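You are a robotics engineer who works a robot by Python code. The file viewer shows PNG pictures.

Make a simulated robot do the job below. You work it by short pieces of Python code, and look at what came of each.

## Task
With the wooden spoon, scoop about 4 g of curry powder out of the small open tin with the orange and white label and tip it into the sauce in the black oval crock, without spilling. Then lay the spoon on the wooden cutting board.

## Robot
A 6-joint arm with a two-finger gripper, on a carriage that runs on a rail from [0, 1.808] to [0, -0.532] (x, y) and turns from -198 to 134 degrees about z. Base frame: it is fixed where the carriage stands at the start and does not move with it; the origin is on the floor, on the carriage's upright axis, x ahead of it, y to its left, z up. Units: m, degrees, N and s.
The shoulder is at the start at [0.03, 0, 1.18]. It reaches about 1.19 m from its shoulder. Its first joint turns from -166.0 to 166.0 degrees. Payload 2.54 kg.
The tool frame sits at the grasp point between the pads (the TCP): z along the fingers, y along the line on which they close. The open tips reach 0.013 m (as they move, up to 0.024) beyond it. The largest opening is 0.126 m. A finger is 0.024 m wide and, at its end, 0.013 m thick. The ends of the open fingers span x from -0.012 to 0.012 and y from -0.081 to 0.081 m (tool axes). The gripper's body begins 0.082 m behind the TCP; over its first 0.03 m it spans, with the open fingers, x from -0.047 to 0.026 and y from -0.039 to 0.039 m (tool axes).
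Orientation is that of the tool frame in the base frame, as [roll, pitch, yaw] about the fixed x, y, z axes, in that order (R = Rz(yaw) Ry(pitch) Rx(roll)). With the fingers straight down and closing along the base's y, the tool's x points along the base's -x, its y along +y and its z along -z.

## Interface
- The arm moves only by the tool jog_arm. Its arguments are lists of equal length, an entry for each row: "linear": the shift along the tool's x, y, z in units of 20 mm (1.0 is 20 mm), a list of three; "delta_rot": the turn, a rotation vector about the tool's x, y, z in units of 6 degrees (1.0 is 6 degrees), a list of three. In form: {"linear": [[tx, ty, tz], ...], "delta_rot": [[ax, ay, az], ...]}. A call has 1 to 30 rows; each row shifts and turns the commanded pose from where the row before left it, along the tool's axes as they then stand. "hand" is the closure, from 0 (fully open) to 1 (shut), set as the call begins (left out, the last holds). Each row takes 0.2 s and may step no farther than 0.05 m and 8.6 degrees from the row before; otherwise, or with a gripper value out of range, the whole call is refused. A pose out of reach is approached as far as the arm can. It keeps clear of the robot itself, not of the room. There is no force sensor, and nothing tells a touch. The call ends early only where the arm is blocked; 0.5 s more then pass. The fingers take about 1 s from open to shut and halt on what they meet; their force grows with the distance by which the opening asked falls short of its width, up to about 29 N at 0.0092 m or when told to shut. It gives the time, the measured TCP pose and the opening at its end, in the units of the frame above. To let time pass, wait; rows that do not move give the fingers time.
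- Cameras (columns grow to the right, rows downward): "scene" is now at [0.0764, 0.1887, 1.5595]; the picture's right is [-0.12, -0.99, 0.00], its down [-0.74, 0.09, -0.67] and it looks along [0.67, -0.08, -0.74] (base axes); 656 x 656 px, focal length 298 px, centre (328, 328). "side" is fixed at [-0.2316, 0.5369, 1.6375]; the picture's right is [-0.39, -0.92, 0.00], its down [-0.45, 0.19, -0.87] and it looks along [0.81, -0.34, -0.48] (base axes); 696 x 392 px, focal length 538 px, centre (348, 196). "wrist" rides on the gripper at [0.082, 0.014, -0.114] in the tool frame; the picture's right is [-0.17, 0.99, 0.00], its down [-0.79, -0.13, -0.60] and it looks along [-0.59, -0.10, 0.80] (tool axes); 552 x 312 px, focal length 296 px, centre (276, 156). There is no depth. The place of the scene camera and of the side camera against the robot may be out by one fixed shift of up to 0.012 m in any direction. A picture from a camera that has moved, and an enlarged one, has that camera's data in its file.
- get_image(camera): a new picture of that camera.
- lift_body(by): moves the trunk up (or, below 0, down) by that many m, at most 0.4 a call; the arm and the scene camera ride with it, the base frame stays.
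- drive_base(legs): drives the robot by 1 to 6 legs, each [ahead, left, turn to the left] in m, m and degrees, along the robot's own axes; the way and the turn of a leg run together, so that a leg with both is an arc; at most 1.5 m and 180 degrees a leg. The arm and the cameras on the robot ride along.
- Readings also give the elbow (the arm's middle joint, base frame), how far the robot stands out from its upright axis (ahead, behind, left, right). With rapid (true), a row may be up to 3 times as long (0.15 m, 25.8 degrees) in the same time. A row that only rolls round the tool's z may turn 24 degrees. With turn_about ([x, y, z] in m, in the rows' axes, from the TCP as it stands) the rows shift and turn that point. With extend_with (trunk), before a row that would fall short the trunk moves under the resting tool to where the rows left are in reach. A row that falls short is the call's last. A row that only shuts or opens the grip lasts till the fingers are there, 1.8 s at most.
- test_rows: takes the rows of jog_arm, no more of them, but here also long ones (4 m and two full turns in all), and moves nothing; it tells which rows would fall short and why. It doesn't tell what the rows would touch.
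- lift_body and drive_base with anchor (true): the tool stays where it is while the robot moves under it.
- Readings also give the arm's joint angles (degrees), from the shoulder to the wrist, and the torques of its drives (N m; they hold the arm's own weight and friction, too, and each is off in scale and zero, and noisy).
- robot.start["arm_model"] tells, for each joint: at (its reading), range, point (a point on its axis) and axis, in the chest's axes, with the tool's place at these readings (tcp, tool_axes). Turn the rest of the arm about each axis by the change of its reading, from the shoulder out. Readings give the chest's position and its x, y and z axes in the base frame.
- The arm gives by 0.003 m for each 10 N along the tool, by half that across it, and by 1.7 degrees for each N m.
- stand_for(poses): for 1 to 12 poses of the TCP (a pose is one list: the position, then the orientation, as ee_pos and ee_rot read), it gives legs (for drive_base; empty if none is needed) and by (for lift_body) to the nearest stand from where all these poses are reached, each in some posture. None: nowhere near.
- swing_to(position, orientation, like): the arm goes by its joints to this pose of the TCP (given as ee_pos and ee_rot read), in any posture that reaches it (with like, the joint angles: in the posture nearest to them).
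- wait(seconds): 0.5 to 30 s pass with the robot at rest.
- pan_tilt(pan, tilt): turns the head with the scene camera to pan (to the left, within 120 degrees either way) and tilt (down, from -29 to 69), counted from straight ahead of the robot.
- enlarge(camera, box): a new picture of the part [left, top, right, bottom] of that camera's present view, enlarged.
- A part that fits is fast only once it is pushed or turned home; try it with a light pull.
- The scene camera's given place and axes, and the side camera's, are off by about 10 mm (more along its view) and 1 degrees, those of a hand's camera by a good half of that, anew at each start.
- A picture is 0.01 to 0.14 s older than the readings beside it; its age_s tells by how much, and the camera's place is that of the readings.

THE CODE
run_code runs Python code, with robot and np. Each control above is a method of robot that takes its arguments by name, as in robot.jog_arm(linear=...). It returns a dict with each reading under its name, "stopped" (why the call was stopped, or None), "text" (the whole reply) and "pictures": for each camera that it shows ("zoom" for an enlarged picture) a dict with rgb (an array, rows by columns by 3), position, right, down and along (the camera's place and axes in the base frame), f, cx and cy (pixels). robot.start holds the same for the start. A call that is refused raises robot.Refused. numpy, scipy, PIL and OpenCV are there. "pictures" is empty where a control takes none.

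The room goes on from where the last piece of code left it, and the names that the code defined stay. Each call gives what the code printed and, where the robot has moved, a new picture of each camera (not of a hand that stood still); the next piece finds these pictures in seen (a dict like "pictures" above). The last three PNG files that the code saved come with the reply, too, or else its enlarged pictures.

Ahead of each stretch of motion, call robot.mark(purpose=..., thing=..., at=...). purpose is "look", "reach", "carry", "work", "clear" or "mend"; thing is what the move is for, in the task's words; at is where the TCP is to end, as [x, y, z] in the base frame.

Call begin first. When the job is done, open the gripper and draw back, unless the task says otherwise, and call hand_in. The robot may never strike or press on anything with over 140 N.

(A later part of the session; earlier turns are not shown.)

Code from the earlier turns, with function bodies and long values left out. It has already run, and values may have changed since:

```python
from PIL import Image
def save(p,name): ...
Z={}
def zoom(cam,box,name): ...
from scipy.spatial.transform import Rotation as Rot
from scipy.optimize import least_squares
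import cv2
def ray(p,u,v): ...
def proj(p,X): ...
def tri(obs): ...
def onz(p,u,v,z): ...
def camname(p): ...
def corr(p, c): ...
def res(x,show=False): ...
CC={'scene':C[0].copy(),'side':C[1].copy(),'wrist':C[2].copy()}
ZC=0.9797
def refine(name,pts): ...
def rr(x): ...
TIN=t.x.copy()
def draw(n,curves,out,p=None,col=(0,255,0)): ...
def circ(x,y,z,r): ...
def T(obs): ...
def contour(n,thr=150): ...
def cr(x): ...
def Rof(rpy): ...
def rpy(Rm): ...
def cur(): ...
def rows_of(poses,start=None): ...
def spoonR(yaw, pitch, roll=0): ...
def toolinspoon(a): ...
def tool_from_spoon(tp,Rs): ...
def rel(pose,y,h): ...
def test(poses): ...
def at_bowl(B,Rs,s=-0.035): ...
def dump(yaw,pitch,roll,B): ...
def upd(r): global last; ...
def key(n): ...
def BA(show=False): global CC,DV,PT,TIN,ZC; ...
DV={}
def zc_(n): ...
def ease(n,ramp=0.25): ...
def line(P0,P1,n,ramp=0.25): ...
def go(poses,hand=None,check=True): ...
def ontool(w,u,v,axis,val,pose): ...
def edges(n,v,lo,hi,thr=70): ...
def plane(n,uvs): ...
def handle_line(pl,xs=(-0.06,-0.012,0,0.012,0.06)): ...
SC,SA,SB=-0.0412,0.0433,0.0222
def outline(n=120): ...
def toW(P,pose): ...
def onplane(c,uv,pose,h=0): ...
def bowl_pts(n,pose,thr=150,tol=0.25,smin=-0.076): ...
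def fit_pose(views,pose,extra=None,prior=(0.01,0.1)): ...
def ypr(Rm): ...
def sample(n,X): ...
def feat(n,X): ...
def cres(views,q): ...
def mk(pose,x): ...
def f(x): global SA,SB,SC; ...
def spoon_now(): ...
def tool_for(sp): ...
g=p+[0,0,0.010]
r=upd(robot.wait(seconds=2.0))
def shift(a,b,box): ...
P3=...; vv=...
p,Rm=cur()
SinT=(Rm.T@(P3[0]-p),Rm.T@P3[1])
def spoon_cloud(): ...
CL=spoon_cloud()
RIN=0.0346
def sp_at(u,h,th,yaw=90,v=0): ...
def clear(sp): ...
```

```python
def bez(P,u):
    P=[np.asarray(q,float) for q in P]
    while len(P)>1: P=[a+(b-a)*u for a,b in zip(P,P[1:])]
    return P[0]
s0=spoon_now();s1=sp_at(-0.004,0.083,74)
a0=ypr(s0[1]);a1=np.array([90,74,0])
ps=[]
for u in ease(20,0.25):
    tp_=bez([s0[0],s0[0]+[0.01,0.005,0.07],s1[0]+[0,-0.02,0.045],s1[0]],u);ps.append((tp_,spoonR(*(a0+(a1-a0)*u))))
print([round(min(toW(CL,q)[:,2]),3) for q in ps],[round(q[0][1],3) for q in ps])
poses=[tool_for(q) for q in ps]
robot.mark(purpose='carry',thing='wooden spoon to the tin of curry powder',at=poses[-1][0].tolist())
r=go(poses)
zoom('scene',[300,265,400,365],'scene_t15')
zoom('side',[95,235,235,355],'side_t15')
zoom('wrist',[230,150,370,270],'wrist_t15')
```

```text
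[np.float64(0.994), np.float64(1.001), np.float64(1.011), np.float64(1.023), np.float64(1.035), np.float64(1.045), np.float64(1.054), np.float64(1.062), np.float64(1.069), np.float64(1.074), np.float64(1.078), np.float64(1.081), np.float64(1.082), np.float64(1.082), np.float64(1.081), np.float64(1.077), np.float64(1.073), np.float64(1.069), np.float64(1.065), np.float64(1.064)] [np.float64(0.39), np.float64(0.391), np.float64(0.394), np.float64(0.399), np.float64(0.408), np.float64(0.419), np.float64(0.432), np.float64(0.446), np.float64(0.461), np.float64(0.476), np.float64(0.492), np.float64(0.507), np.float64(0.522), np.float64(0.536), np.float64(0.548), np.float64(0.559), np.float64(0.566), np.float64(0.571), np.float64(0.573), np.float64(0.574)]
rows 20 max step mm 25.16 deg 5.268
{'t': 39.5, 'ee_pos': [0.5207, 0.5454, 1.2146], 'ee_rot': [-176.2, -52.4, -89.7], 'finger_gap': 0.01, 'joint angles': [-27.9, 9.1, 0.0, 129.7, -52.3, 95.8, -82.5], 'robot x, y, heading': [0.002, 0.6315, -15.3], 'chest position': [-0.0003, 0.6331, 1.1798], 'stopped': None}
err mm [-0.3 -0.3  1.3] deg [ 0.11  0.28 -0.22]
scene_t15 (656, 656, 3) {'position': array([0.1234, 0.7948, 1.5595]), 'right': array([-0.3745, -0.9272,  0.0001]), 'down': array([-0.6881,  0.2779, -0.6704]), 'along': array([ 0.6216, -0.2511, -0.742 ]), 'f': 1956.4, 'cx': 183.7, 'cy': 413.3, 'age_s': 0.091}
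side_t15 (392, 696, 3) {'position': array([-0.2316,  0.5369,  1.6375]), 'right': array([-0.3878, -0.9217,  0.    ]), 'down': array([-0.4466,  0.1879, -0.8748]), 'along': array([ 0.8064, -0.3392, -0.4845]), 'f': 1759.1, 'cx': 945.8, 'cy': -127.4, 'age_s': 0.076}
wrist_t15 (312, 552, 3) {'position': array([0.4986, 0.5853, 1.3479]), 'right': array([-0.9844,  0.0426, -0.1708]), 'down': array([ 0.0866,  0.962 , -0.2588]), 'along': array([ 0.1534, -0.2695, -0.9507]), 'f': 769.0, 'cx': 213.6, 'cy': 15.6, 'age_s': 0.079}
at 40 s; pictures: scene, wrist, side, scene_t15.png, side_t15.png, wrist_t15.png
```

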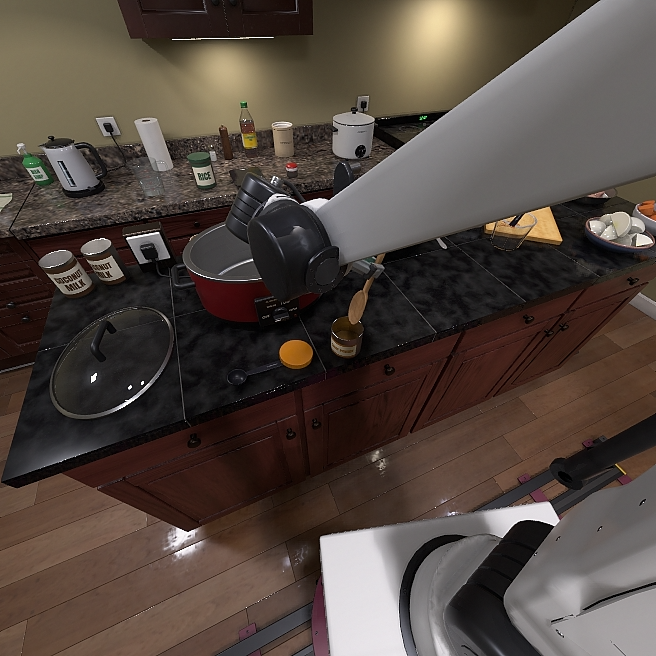

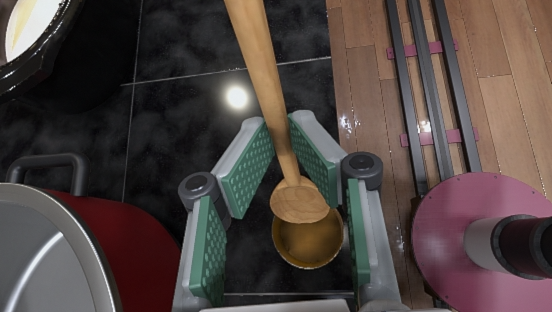

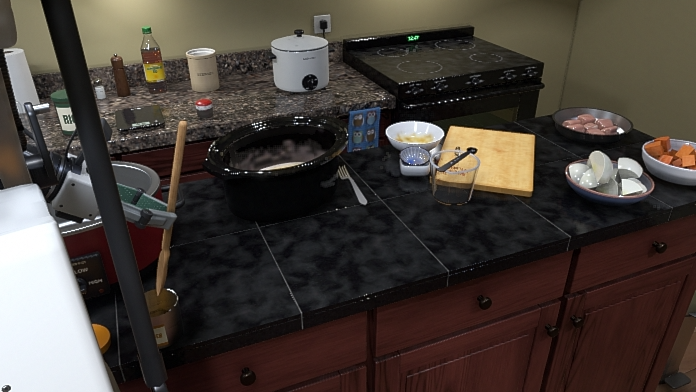

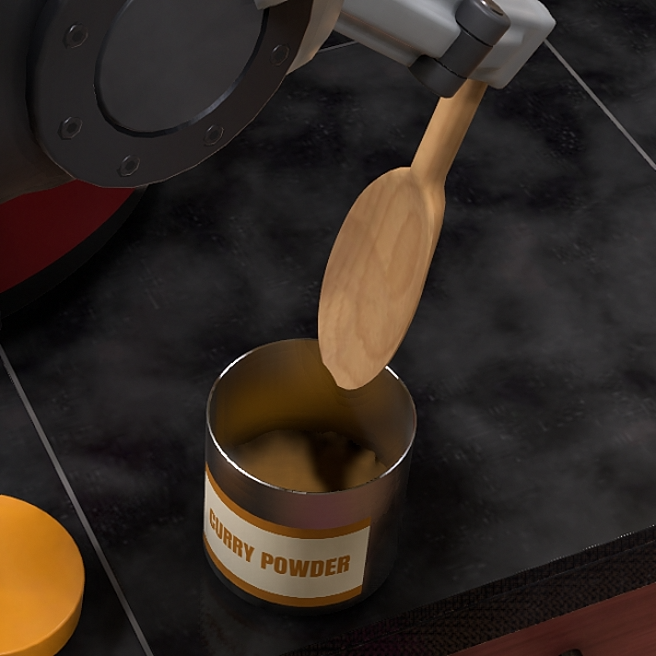

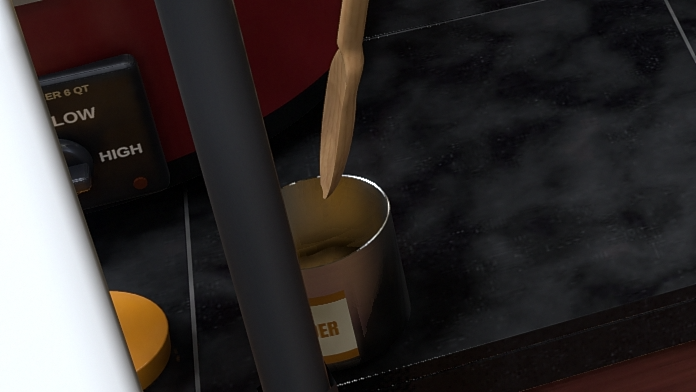

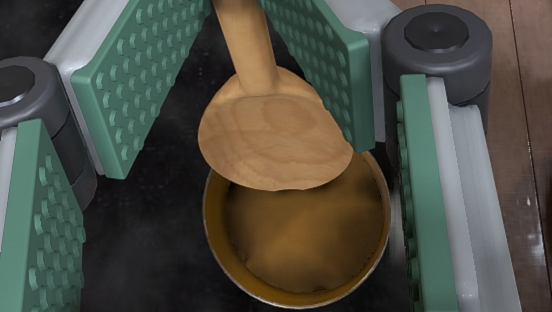

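```python
def overlay(n,sp,out,up=1):
    c=zc_(n);im=np.ascontiguousarray(c['rgb']).astype(np.uint8)
    im=(255*(im/255.)**0.75).astype(np.uint8)
    if up!=1: im=cv2.resize(im,None,fx=up,fy=up,interpolation=cv2.INTER_CUBIC)
    def pl(X,col): cv2.polylines(im,[np.round((proj(c,X)*up-0.5)*16).astype(np.int32)],False,col,1,cv2.LINE_AA,4)
    pl(circ(*TIN),(0,255,255));pl(toW(outline(),sp),(0,255,0))
    q=proj(c,toW(CL[CL[:,0]>-0.082],sp))*up-0.5;hull=cv2.convexHull(q.astype(np.float32))
    cv2.polylines(im,[np.round(hull*16).astype(np.int32)],True,(255,0,255),1,cv2.LINE_AA,4)
    pl(toW([[-0.08,0,-0.0015],[-0.3,0,-0.0015]],sp),(0,255,0))
    Image.fromarray(im).save(out)
sp=spoon_now();print(sp[0]-[TIN[0],TIN[1],ZC],ypr(sp[1]))
zoom('side',[130,235,200,325],'side_t15b')
overlay('scene_t15',sp,'o1.png',1.5);overlay('side_t15b',sp,'o2.png',2);overlay('wrist_t15',sp,'o3.png',2)
```

```text
[-0.001  -0.004   0.0843] [90.7529 73.8926  1.0119]
side_t15b (392, 696, 3) {'position': array([-0.2316,  0.5369,  1.6375]), 'right': array([-0.3878, -0.9217,  0.    ]), 'down': array([-0.4466,  0.1879, -0.8748]), 'along': array([ 0.8064, -0.3392, -0.4845]), 'f': 2345.5, 'cx': 1145.1, 'cy': -169.9, 'age_s': 0.076}
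at 40 s; pictures: o1.png, o2.png, o3.png
```

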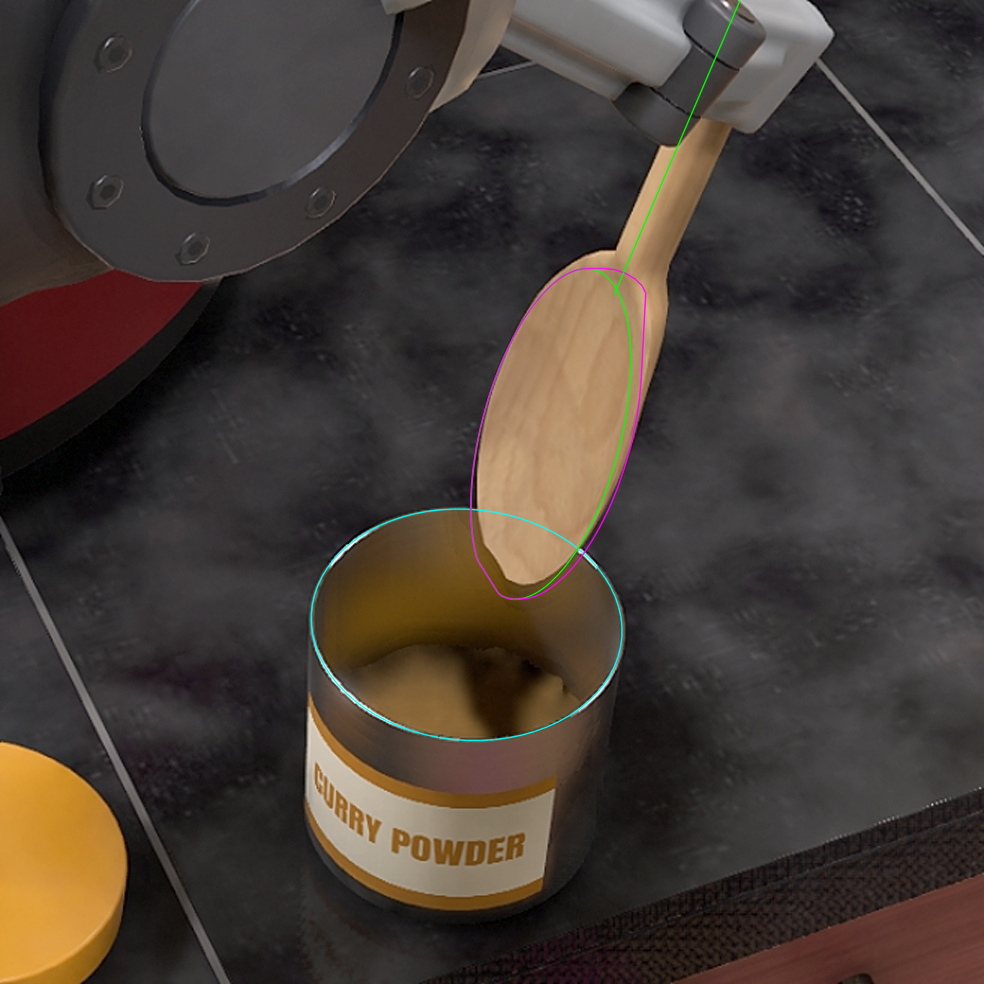

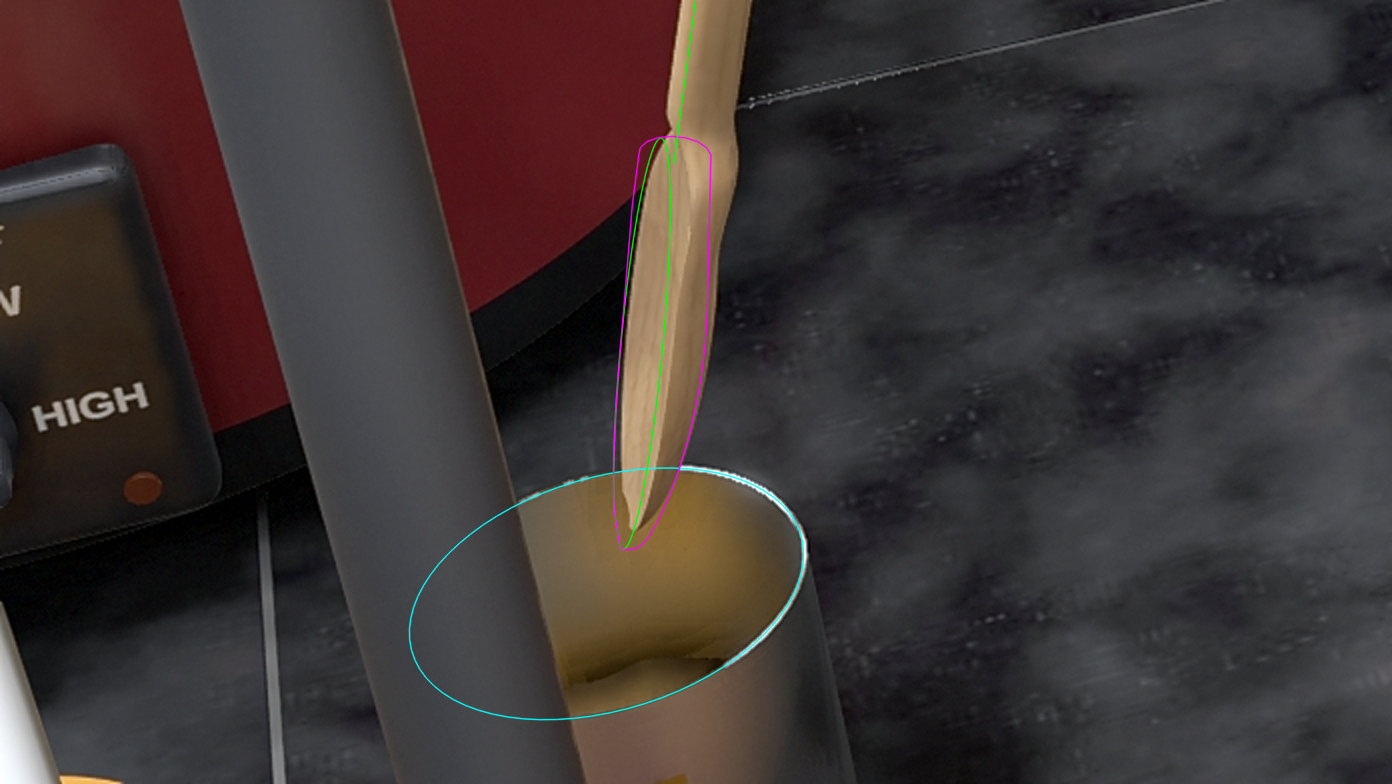

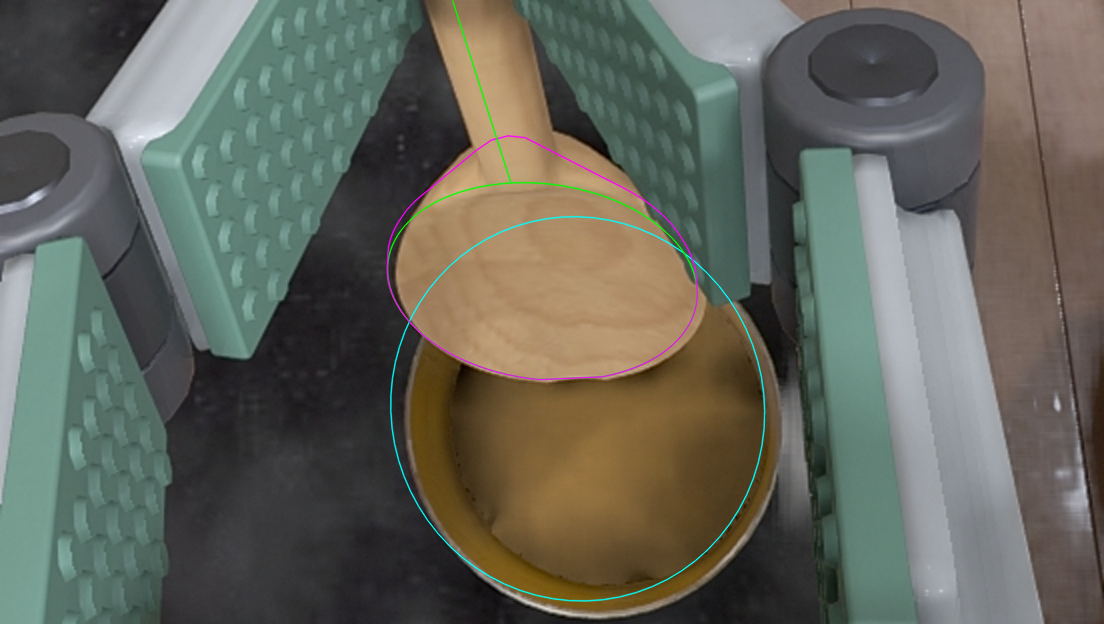

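```python
def show(n,out,up=1.5,gam=0.7,grid=50):
    im=(255*(Z[n]['rgb']/255.)**gam).astype(np.uint8);im=cv2.resize(im,None,fx=up,fy=up,interpolation=cv2.INTER_CUBIC);Image.fromarray(im).save(out)
zoom('scene',[335,282,385,332],'scene_b15')
zoom('side',[135,236,195,301],'side_b15')
zoom('wrist',[260,165,340,230],'wrist_b15')
show('scene_b15','o1.png',1.5);show('side_b15','o2.png',2);show('wrist_b15','o3.png',2)
```

```text
scene_b15 (656, 656, 3) {'position': array([0.1234, 0.7948, 1.5595]), 'right': array([-0.3745, -0.9272,  0.0001]), 'down': array([-0.6881,  0.2779, -0.6704]), 'along': array([ 0.6216, -0.2511, -0.742 ]), 'f': 3912.9, 'cx': -91.8, 'cy': 603.5, 'age_s': 0.091}
side_b15 (392, 696, 3) {'position': array([-0.2316,  0.5369,  1.6375]), 'right': array([-0.3878, -0.9217,  0.    ]), 'down': array([-0.4466,  0.1879, -0.8748]), 'along': array([ 0.8064, -0.3392, -0.4845]), 'f': 3247.6, 'cx': 1451.6, 'cy': -241.2, 'age_s': 0.076}
wrist_b15 (312, 552, 3) {'position': array([0.4986, 0.5853, 1.3479]), 'right': array([-0.9844,  0.0426, -0.1708]), 'down': array([ 0.0866,  0.962 , -0.2588]), 'along': array([ 0.1534, -0.2695, -0.9507]), 'f': 1419.7, 'cx': 160.8, 'cy': -43.2, 'age_s': 0.079}
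at 40 s; pictures: o1.png, o2.png, o3.png
```

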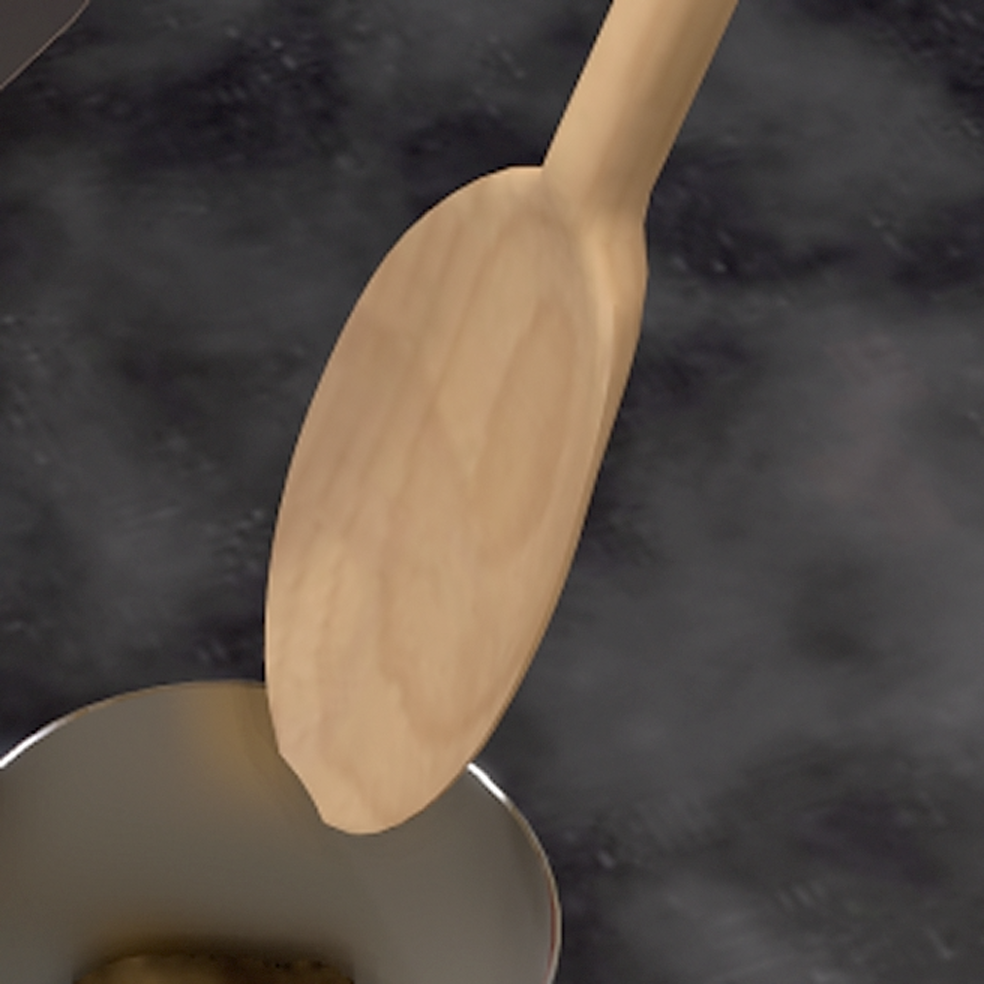

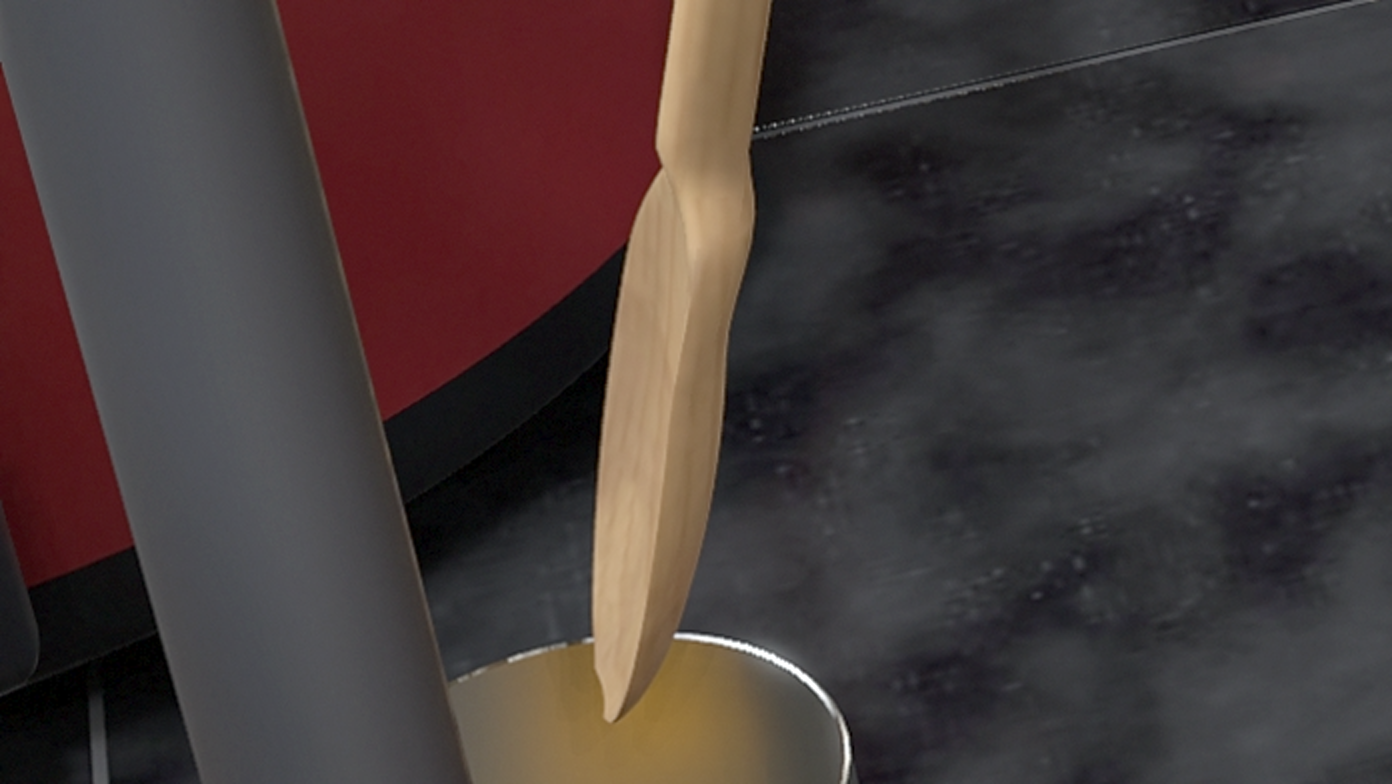

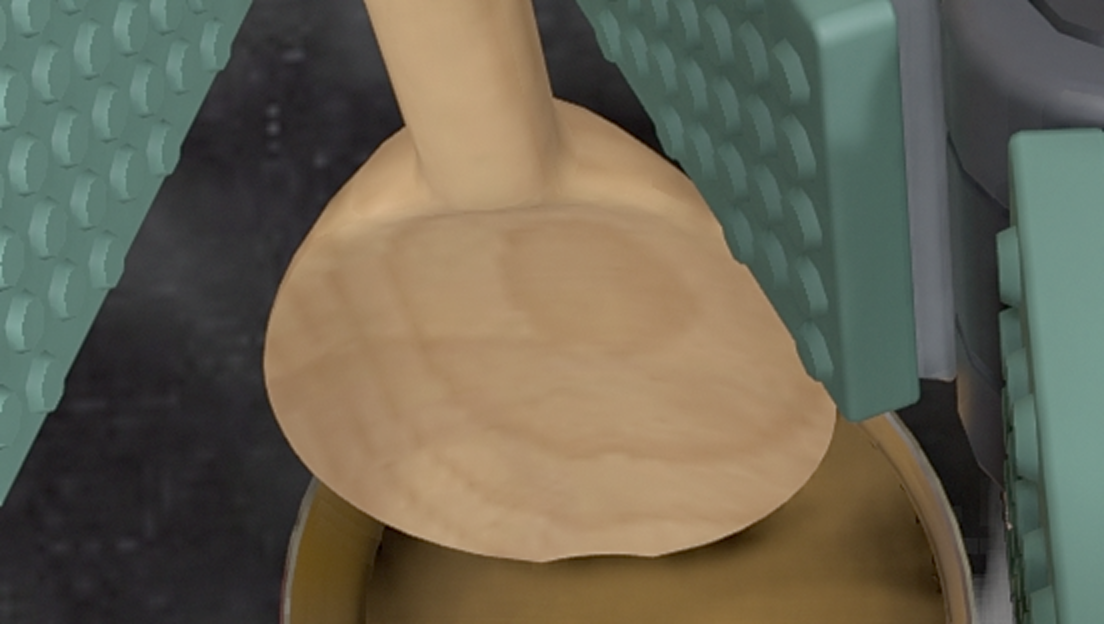

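```python
zoom('wrist',[110,40,350,110],'wrist_x15')
zoom('wrist',[255,200,375,305],'wrist_r15')
show('wrist_x15','o1.png',2);show('wrist_r15','o2.png',2)
```

```text
wrist_x15 (312, 552, 3) {'position': array([0.4986, 0.5853, 1.3479]), 'right': array([-0.9844,  0.0426, -0.1708]), 'down': array([ 0.0866,  0.962 , -0.2588]), 'along': array([ 0.1534, -0.2695, -0.9507]), 'f': 680.3, 'cx': 381.8, 'cy': 342.3, 'age_s': 0.079}
wrist_r15 (312, 552, 3) {'position': array([0.4986, 0.5853, 1.3479]), 'right': array([-0.9844,  0.0426, -0.1708]), 'down': array([ 0.0866,  0.962 , -0.2588]), 'along': array([ 0.1534, -0.2695, -0.9507]), 'f': 878.9, 'cx': 160.1, 'cy': -130.7, 'age_s': 0.079}
at 40 s; pictures: wrist_r15.png, o1.png, o2.png
```

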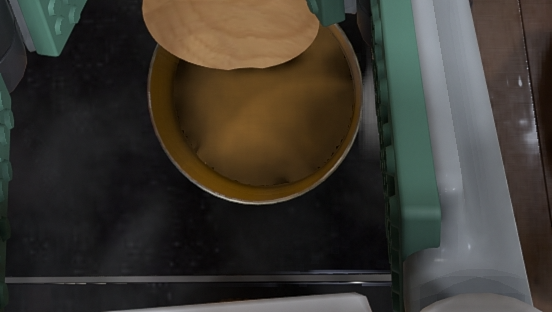

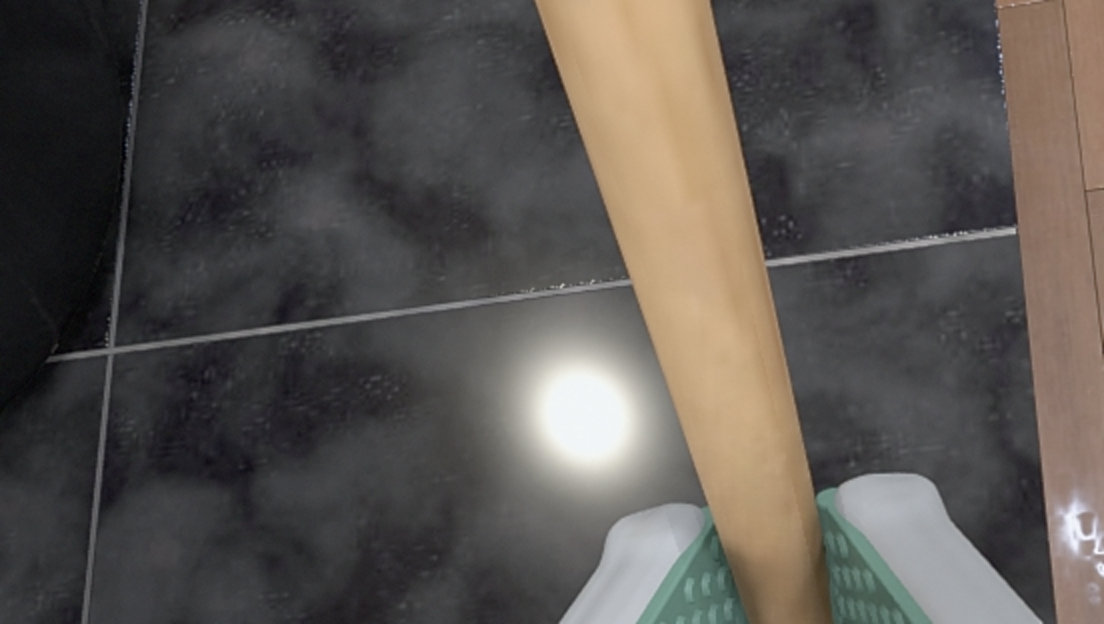

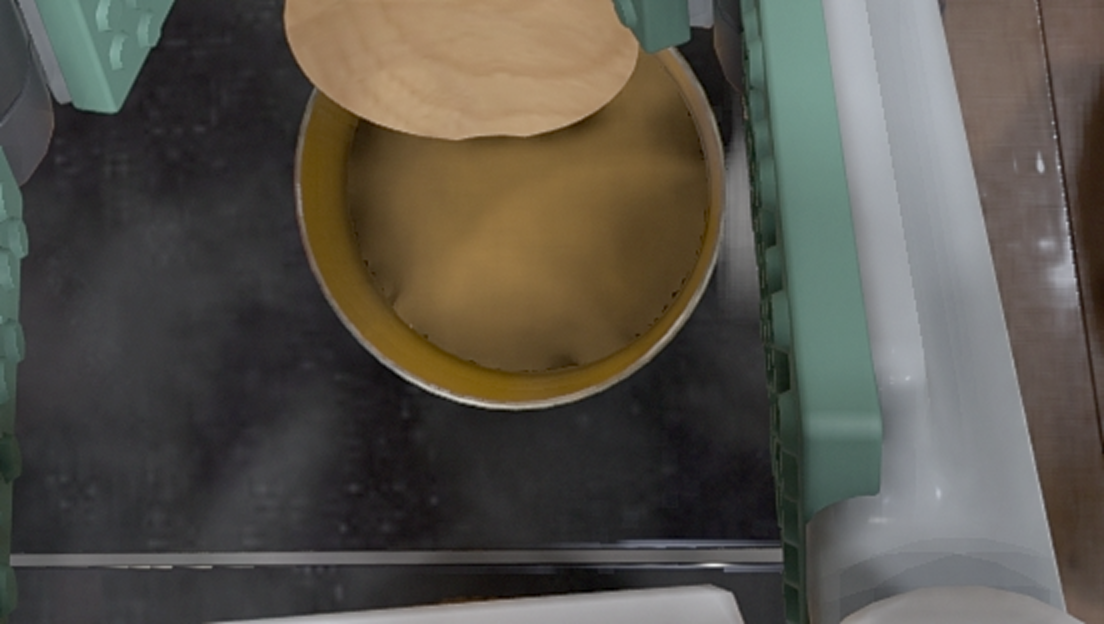

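```python
rimw=np.array([(311,100),(298,180),(308,255),(345,322),(410,378),(500,406),(590,393),(660,345),(708,275),(723,190),(708,105),(680,58)])/2
def fitcam(n,rimuv,pts,prior=(0.003,0.015)):
    base=CC[n.split('_')[0]]
    def f(x):
        c=corr(Z[n],base+x);r=[(np.hypot(*(onz(c,u,v,TIN[2])[:2]-TIN[:2]))-TIN[3])/0.0003 for u,v in rimuv]
        for m,k,u,v in pts: r+=list((proj(corr(Z[m],base+x),PT[k])-[u,v])/2.0)
        return np.r_[r,x[:3]/prior[0],x[3:]/prior[1]]
    s=least_squares(f,np.zeros(6),x_scale=0.001);print(n,s.x[:3],np.degrees(s.x[3:]),s.fun.round(1))
    for m in [n]+[q[0] for q in pts]: DV[key(m)]=s.x
    return s.x
fitcam('wrist_r15',rimw,[('wrist_x15','X1',55.5,175),('wrist_x15','E1',507,115.5)])
tA=T([('scene_b15',279/1.5,750/1.5),('side_b15',595/2,668/2),('wrist_b15',540/2,562/2)])
tB=T([('scene_b15',326/1.5,823/1.5),('side_b15',607/2,717/2),('wrist_b15',652/2,556/2)])
O=np.array([TIN[0],TIN[1],ZC]);print(tA[0]-O,np.round(tA[1],4),tB[0]-O,np.round(tB[1],4))
vv={'scene_b15':np.array([(266,640),(272,540),(292,450),(330,355),(380,265),(440,203),(365,834),(420,812),(470,755),(520,672),(565,560),(595,450),(608,370)])/1.5,
'side_b15':np.array([(593,600),(596,500),(605,380),(620,280),(625,695),(642,620),(657,510),(673,390),(690,290)])/2,
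'wrist_b15':np.array([(265,360),(280,425),(325,485),(390,530),(470,552),(720,540),(785,503),(825,460),(835,420)])/2}
mid=(tA[0]+tB[0])/2
P4=fit_pose(vv,spoon_now(),extra=lambda q:list((q[0]-mid)/0.0004));print(P4[0]-O,ypr(P4[1]),cres(vv,P4).round(1))
print('delta rot',np.degrees(Rot.from_matrix(spoon_now()[1].T@P4[1]).as_rotvec()))
# side profile in spoon frame (plane l=0)
c=zc_('side_b15')
for uv in [(615,722),(655,678),(680,635),(700,560),(715,470),(724,380),(731,310),(748,255),(755,215),(750,160),(757,100),(769,5),(657,145),(662,90),(672,5)]:
    o,d_=ray(c,uv[0]/2,uv[1]/2);o=P4[1].T@(o-P4[0]);d_=P4[1].T@d_;print(uv,((o-d_*o[1]/d_[1])*1e3).round(1),end='; ')
print(d_)
```

```text
wrist_r15 [-0.0022 -0.0019 -0.0006] [ 0.1401 -0.1876 -0.1361] [ 0.2 -1.   0.4  0.1  0.   0.2  0.4 -0.6  0.1 -0.4  0.7 -0.3 -0.6  1.   1.4 -0.1 -0.7 -0.6 -0.2  0.2 -0.2 -0.2]
[ 0.0063 -0.0062  0.0874] [0.0003 0.0002 0.0002] [-0.0048 -0.0065  0.0868] [0.0003 0.0003 0.0004]
rms mm 0.4069604961527918
[ 0.0006 -0.0058  0.0871] [87.4417 73.1962 -3.481 ] [-0.8  0.1  0.5  0.1  0.3 -0.2  0.2  0.8 -0.2 -0.4 -0.3  0.8  2.1 -1.1 -0.6  0.3  0.5  0.3 -0.4 -1.3 -0.3  3.1  0.3  0.4  0.8  1.  -0.4  0.3  0.7
  1.2 -0.1]
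delta rot [-1.3171 -0.6758 -0.9527]
(615, 722) [ 4.8  0.  -3.1]; (655, 678) [-2.3  0.  -7.4]; (680, 635) [-9.4  0.  -9.8]; (700, 560) [-21.7   0.  -10.9]; (715, 470) [-36.3   0.  -11. ]; (724, 380) [-50.7   0.  -10.3]; (731, 310) [-61.8  -0.   -9.8]; (748, 255) [-70.5   0.  -10.9]; (755, 215) [-76.7   0.  -11. ]; (750, 160) [-85.2   0.   -9.3]; (757, 100) [-94.4   0.   -9. ]; (769, 5) [-108.9    0.    -8.6]; (657, 145) [-87.5   0.    2.6]; (662, 90) [-95.8   0.    3. ]; (672, 5) [-108.6    0.     3.4]; [ 0.5143 -0.8417 -0.1645]
at 40 s; pictures: none, as the robot has not moved
```

```python
extra=[]
for s_ in np.arange(-0.083,-0.055,0.001):
    w_=max(0.0062,SB*np.sqrt(max(0,1-((s_-SC)/SA)**2)))
    for l_ in np.linspace(-w_,w_,31): extra.append([s_,l_,-0.0106*np.sqrt(1-(l_/(w_+0.0015))**2)])
CL=spoon_cloud();CL[CL[:,0]<-0.083,2]-=0.0015;CL=np.vstack([CL,extra])
p,Rm=cur();SinT3=SinT;Rt4=Rm.copy()
SinT=(Rm.T@(P4[0]-p),Rm.T@P4[1]);print(SinT[0],SinT3[0])
def thmin(u,h,c=0.0025):
    lo,hi=0,85
    for _ in range(12):
        m=(lo+hi)/2
        if clear(sp_at(u,h,m))[1]>c: hi=m
        else: lo=m
    return hi
for u,h in [(-0.004,0.024),(-0.002,0.012),(0.003,0.008),(0.01,0.007),(0.02,0.007),(0.030,0.008),(0.032,0.012),(0.032,0.024),(0.032,0.036),(0.032,0.048),(0.032,0.06),(0.032,0.072)]:
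    print(u,h,round(thmin(u,h),1))
from scipy.interpolate import PchipInterpolator
def path(keys,n,ramp=0.2,wth=0.0006):
    K=np.array(keys,float);dd=np.r_[0,np.cumsum(np.linalg.norm(np.diff(K,axis=0)*[1,1,wth],axis=1))];f=PchipInterpolator(dd/dd[-1],K)
    return [f(min(u,1)) for u in ease(n,ramp)]
keys=[(-0.0058,0.0871,73.5),(-0.004,0.055,75),(-0.0035,0.026,75),(-0.002,0.013,74),(0.003,0.008,70.5),(0.011,0.0068,65.5),(0.021,0.0068,59.5),(0.0295,0.0078,54.5)]
pp=path(keys,24)
for k in pp: print((k*[1e3,1e3,1]).round(1),(np.array(clear(sp_at(*k)))*1e3).round(1))
```

```text
[-0.1315  0.0002  0.0679] [-0.1348  0.0018  0.0681]
-0.004 0.024 71.9
-0.002 0.012 72.6
0.003 0.008 69.2
0.01 0.007 64.6
0.02 0.007 58.3
0.03 0.008 51.5
0.032 0.012 48.9
0.032 0.024 44.2
0.032 0.036 37.4
0.032 0.048 29.4
0.032 0.06 20.2
0.032 0.072 10.1
[-5.7 86.2 73.6] [1000.    27.6   85.4]
[-5.5 83.7 73.7] [1000.    25.9   82.9]
[-5.3 79.8 74. ] [1000.    23.5   79. ]
[-4.9 75.  74.3] [1000.    20.6   74.1]
[-4.6 69.6 74.6] [1000.    17.8   68.8]
[-4.3 64.3 74.8] [1000.    15.2   63.5]
[-4.1 58.9 75. ] [1000.    12.9   58.2]
[-4.  53.6 75. ] [1000.    10.9   52.8]
[-3.9 48.2 75. ] [1000.     9.1   47.5]
[-3.8 42.9 75. ] [1000.     7.6   42.1]
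[-3.7 37.5 75. ] [1000.     6.4   36.7]
[-3.7 32.2 75. ] [1000.     5.5   31.4]
[-3.5 26.8 75. ] [1000.     4.9   26. ]
[-3.2 21.3 74.9] [1000.     4.6   20.5]
[-2.6 15.8 74.4] [1000.     3.7   15. ]
[-1.1 11.2 73.4] [1000.     3.8   10.4]
[ 3.1  8.  70.4] [18.9  4.1  7. ]
[ 7.9  7.  67.4] [13.6  4.3  5.8]
[13.1  6.8 64.3] [11.4  4.7  5.5]
[18.1  6.8 61.2] [10.7  5.   5.3]
[22.7  6.9 58.5] [10.4  5.2  5.3]
[26.3  7.3 56.4] [7.7 6.1 5.6]
[28.7  7.7 55. ] [5.4 6.6 5.9]
[29.5  7.8 54.5] [4.6 6.7 6. ]
at 40 s; pictures: none, as the robot has not moved
```

```python
keys=[(-0.0058,0.0871,73.5),(-0.004,0.055,75),(-0.0035,0.026,75),(-0.002,0.013,74),(0.003,0.008,70.5),(0.011,0.0068,65.5),(0.021,0.0068,59),(0.0295,0.008,53.5)]
poses=[tool_for(sp_at(*k)) for k in path(keys,26)]
robot.mark(purpose='work',thing='scoop curry powder with the wooden spoon',at=poses[-1][0].tolist())
r=go(poses)
zoom('scene',[310,290,390,370],'scene_t16')
zoom('side',[105,260,215,355],'side_t16')
zoom('wrist',[245,160,365,260],'wrist_t16')
sp=spoon_now();print(sp[0]-O,ypr(sp[1]),shift('wrist_t15','wrist_t15',(200,10,280,90)))
overlay('scene_t16',sp,'o1.png',1.5);overlay('side_t16',sp,'o2.png',2);show('wrist_t16','o3.png',2)
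```

```text
rows 26 max step mm 5.6000000000000005 deg 2.976
{'t': 45.1, 'ee_pos': [0.523, 0.533, 1.1164], 'ee_rot': [-177.2, -32.9, -89.5], 'finger_gap': 0.01, 'joint angles': [-19.5, 13.1, 0.0, 136.7, -33.0, 89.3, -86.8], 'robot x, y, heading': [0.002, 0.6315, -15.3], 'chest position': [-0.0005, 0.6331, 1.1798], 'stopped': None}
err mm [ 0.7 -0.2 -1.7] deg [-0.22 -0.27  0.07]
scene_t16 (656, 656, 3) {'position': array([0.1232, 0.7947, 1.5596]), 'right': array([-0.3745, -0.9272, -0.0001]), 'down': array([-0.6879,  0.2779, -0.6705]), 'along': array([ 0.6217, -0.2511, -0.7419]), 'f': 2445.5, 'cx': 147.6, 'cy': 311.6, 'age_s': 0.077}
side_t16 (392, 696, 3) {'position': array([-0.2316,  0.5369,  1.6375]), 'right': array([-0.3878, -0.9217,  0.    ]), 'down': array([-0.4466,  0.1879, -0.8748]), 'along': array([ 0.8064, -0.3392, -0.4845]), 'f': 2222.0, 'cx': 1123.7, 'cy': -264.1, 'age_s': 0.092}
wrist_t16 (312, 552, 3) {'position': array([0.5039, 0.5251, 1.256 ]), 'right': array([-0.9856,  0.1074, -0.131 ]), 'down': array([0.0977, 0.9922, 0.0775]), 'along': array([ 0.1383,  0.0635, -0.9883]), 'f': 922.8, 'cx': 185.5, 'cy': -12.5, 'age_s': 0.091}
[0.0012 0.0288 0.0061] [89.7047 53.7238 -0.4509] [0. 0.]
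at 46 s; pictures: scene, wrist, side, o1.png, o2.png, o3.png
```

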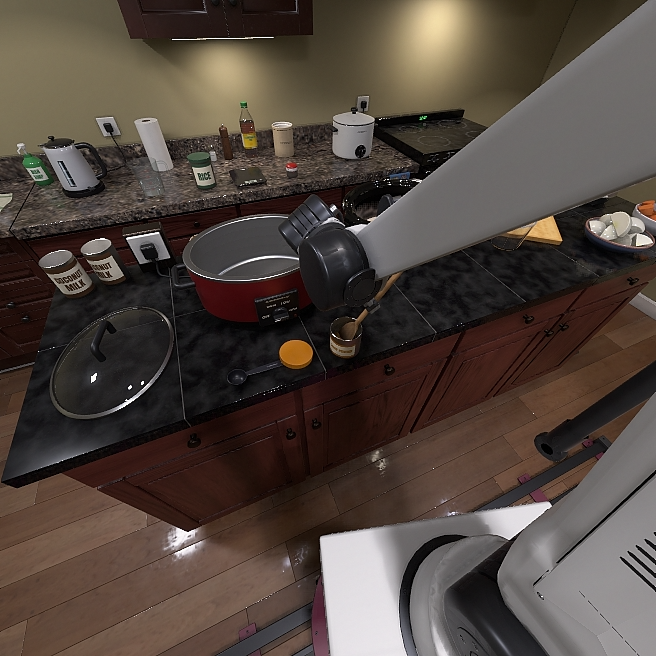

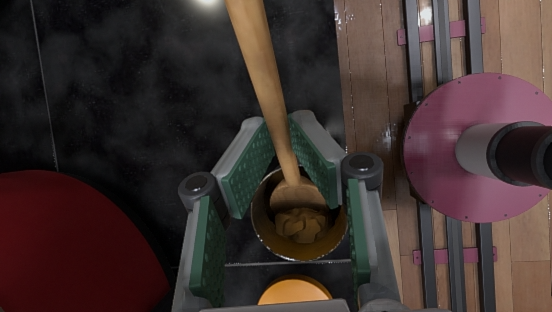

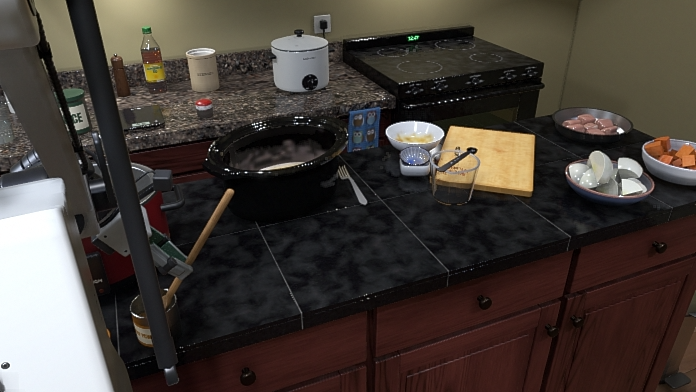

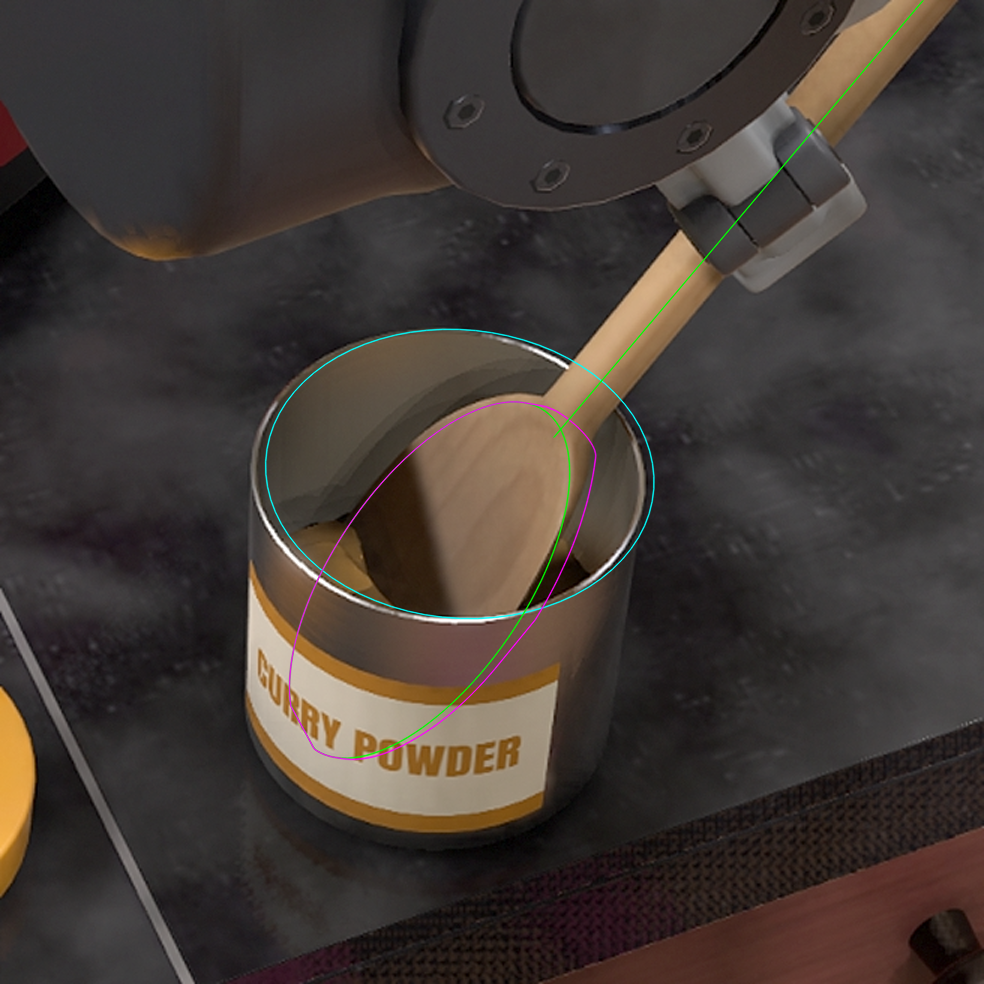

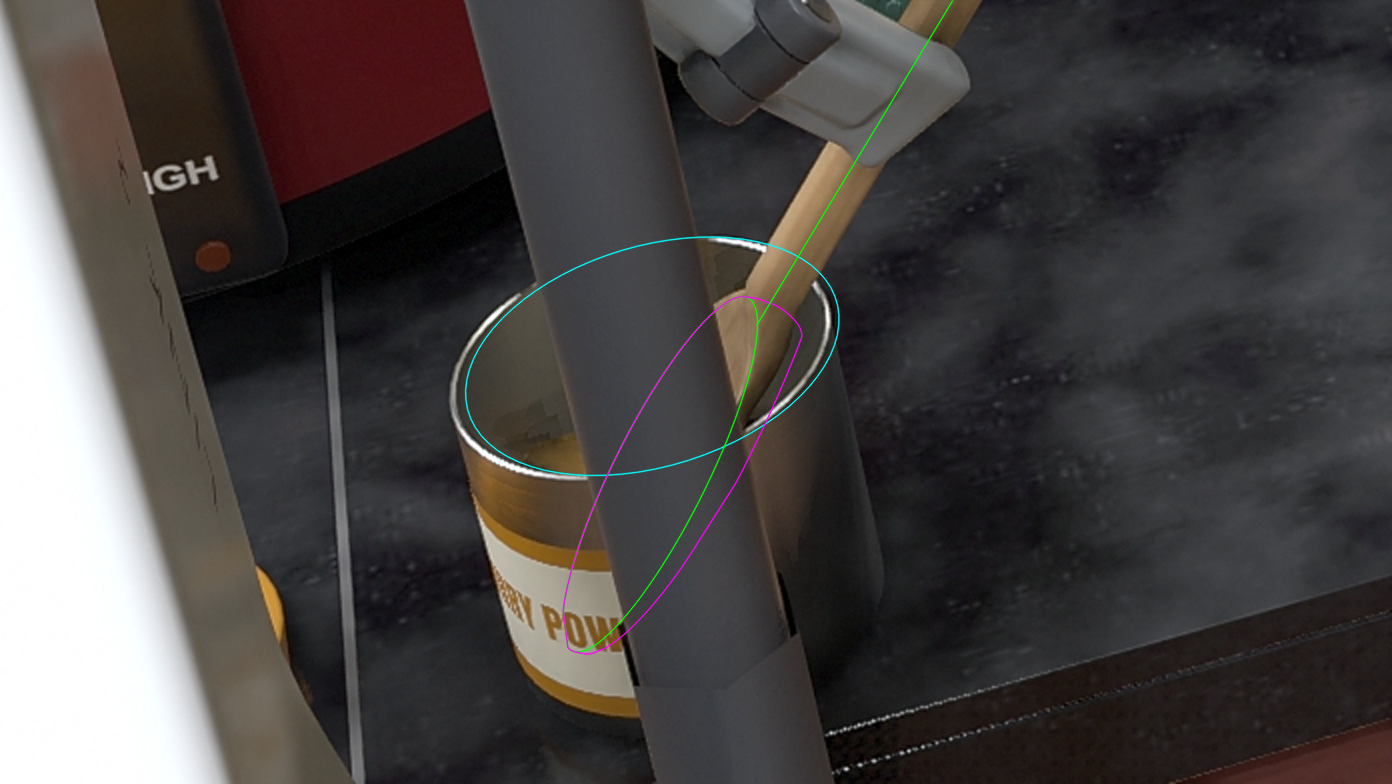

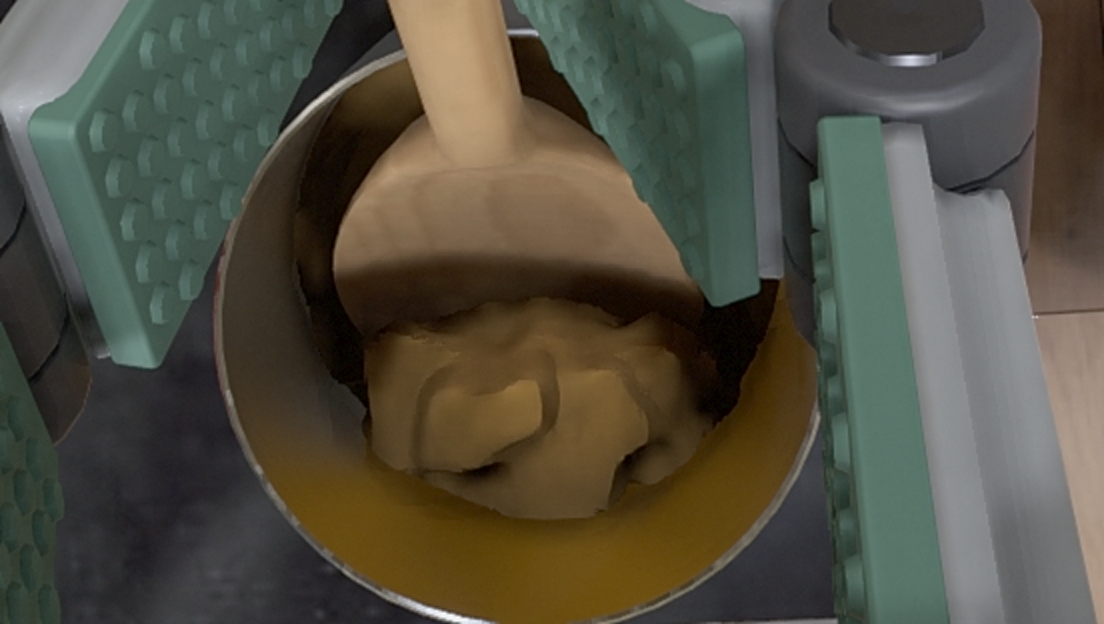

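```python
rim2={'scene_t16':np.array([(252,470),(262,425),(300,380),(525,346),(560,363),(636,440),(644,487),(632,535),(600,573),(550,604),(500,618),(450,621),(390,612),(330,587),(280,545)])/1.5,
'side_t16':np.array([(452,395),(463,350),(500,310),(720,240),(760,247),(822,295),(829,325),(815,365),(780,405),(750,428),(570,477),(520,469),(475,443)])/2}
rimw=np.array([(218,330),(228,245),(270,155),(330,92),(400,57),(525,33),(232,425),(280,510),(350,578),(430,613),(640,606),(720,560),(785,490),(815,425)])/2
def fit_tin(rim2):
    def f(x): return np.array([(np.hypot(*(onz(zc_(n),u,v,TIN[2])[:2]-x[:2]))-TIN[3]) for n,ps in rim2.items() for u,v in ps])*1e3
    s=least_squares(f,TIN[:2],x_scale=0.001);print('tin shift mm',(s.x-TIN[:2])*1e3,'rms',np.std(s.fun));return s.x
for n in rim2: fit_tin({n:rim2[n]})
xy=fit_tin(rim2)
# label corners: before and after
def oncyl(c,u,v,ctr,R):
    o,d_=ray(c,u,v);a=d_[:2]@d_[:2];b=2*d_[:2]@(o[:2]-ctr);cc=(o[:2]-ctr)@(o[:2]-ctr)-R*R;t_=(-b-np.sqrt(b*b-4*a*cc))/2/a;return o+d_*t_
for a,b in [((422,359),(559/1.5,663/1.5)),((410,456),(541/1.5,806/1.5))]:
    X=oncyl(zc_('scene_tin1'),*a,TIN[:2],TIN[3]);Y=onz(zc_('scene_t16'),*b,X[2]);print('label corner h',X[2]-ZC,'shift',(Y-X)*1e3)
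TIN0=TIN.copy();TIN[:2]=xy;O=np.array([TIN[0],TIN[1],ZC])
fitcam('wrist_t16',rimw,[])
# spoon pose from the wrist camera, whose place against the spoon is fixed
def camM(c): return np.array(c['position']),np.stack([c['right'],c['down'],c['along']],1)
cp,cR=camM(zc_('wrist_b15'));SinC=(cR.T@(P4[0]-cp),cR.T@P4[1])
def spoon_from_wrist(n):
    cp,cR=camM(zc_(n));return cp+cR@SinC[0],cR@SinC[1]
P5=spoon_from_wrist('wrist_t16');print(P5[0]-O,ypr(P5[1]),spoon_now()[0]-O,np.array(clear(P5))*1e3)
overlay('scene_t16',P5,'o1.png',1.5);overlay('side_t16',P5,'o2.png',2);overlay('wrist_t16',P5,'o3.png',2)
```

```text
tin shift mm [0.1299 2.1336] rms 0.21768465998306225
tin shift mm [0.5586 2.3311] rms 0.2281961093297303
tin shift mm [0.3031 2.2327] rms 0.2728290756452362
label corner h 0.05075153925833098 shift [0.4505 2.1279 0.    ]
label corner h 0.00652972226312265 shift [1.0232 1.987  0.    ]
wrist_t16 [-0.0023 -0.0015 -0.0026] [0.1023 0.1662 0.1957] [-0.9 -0.6 -0.1  0.4 -0.9  0.4  0.7  0.5  1.3 -0.5 -1.4 -1.   0.5  0.9 -0.8 -0.5 -0.9  0.1  0.2  0.2]
[0.0007 0.0266 0.0086] [89.6207 53.5047  0.1219] [0.0009 0.0266 0.0061] [7.316  3.2585 6.8168]
at 46 s; pictures: o1.png, o2.png, o3.png
```

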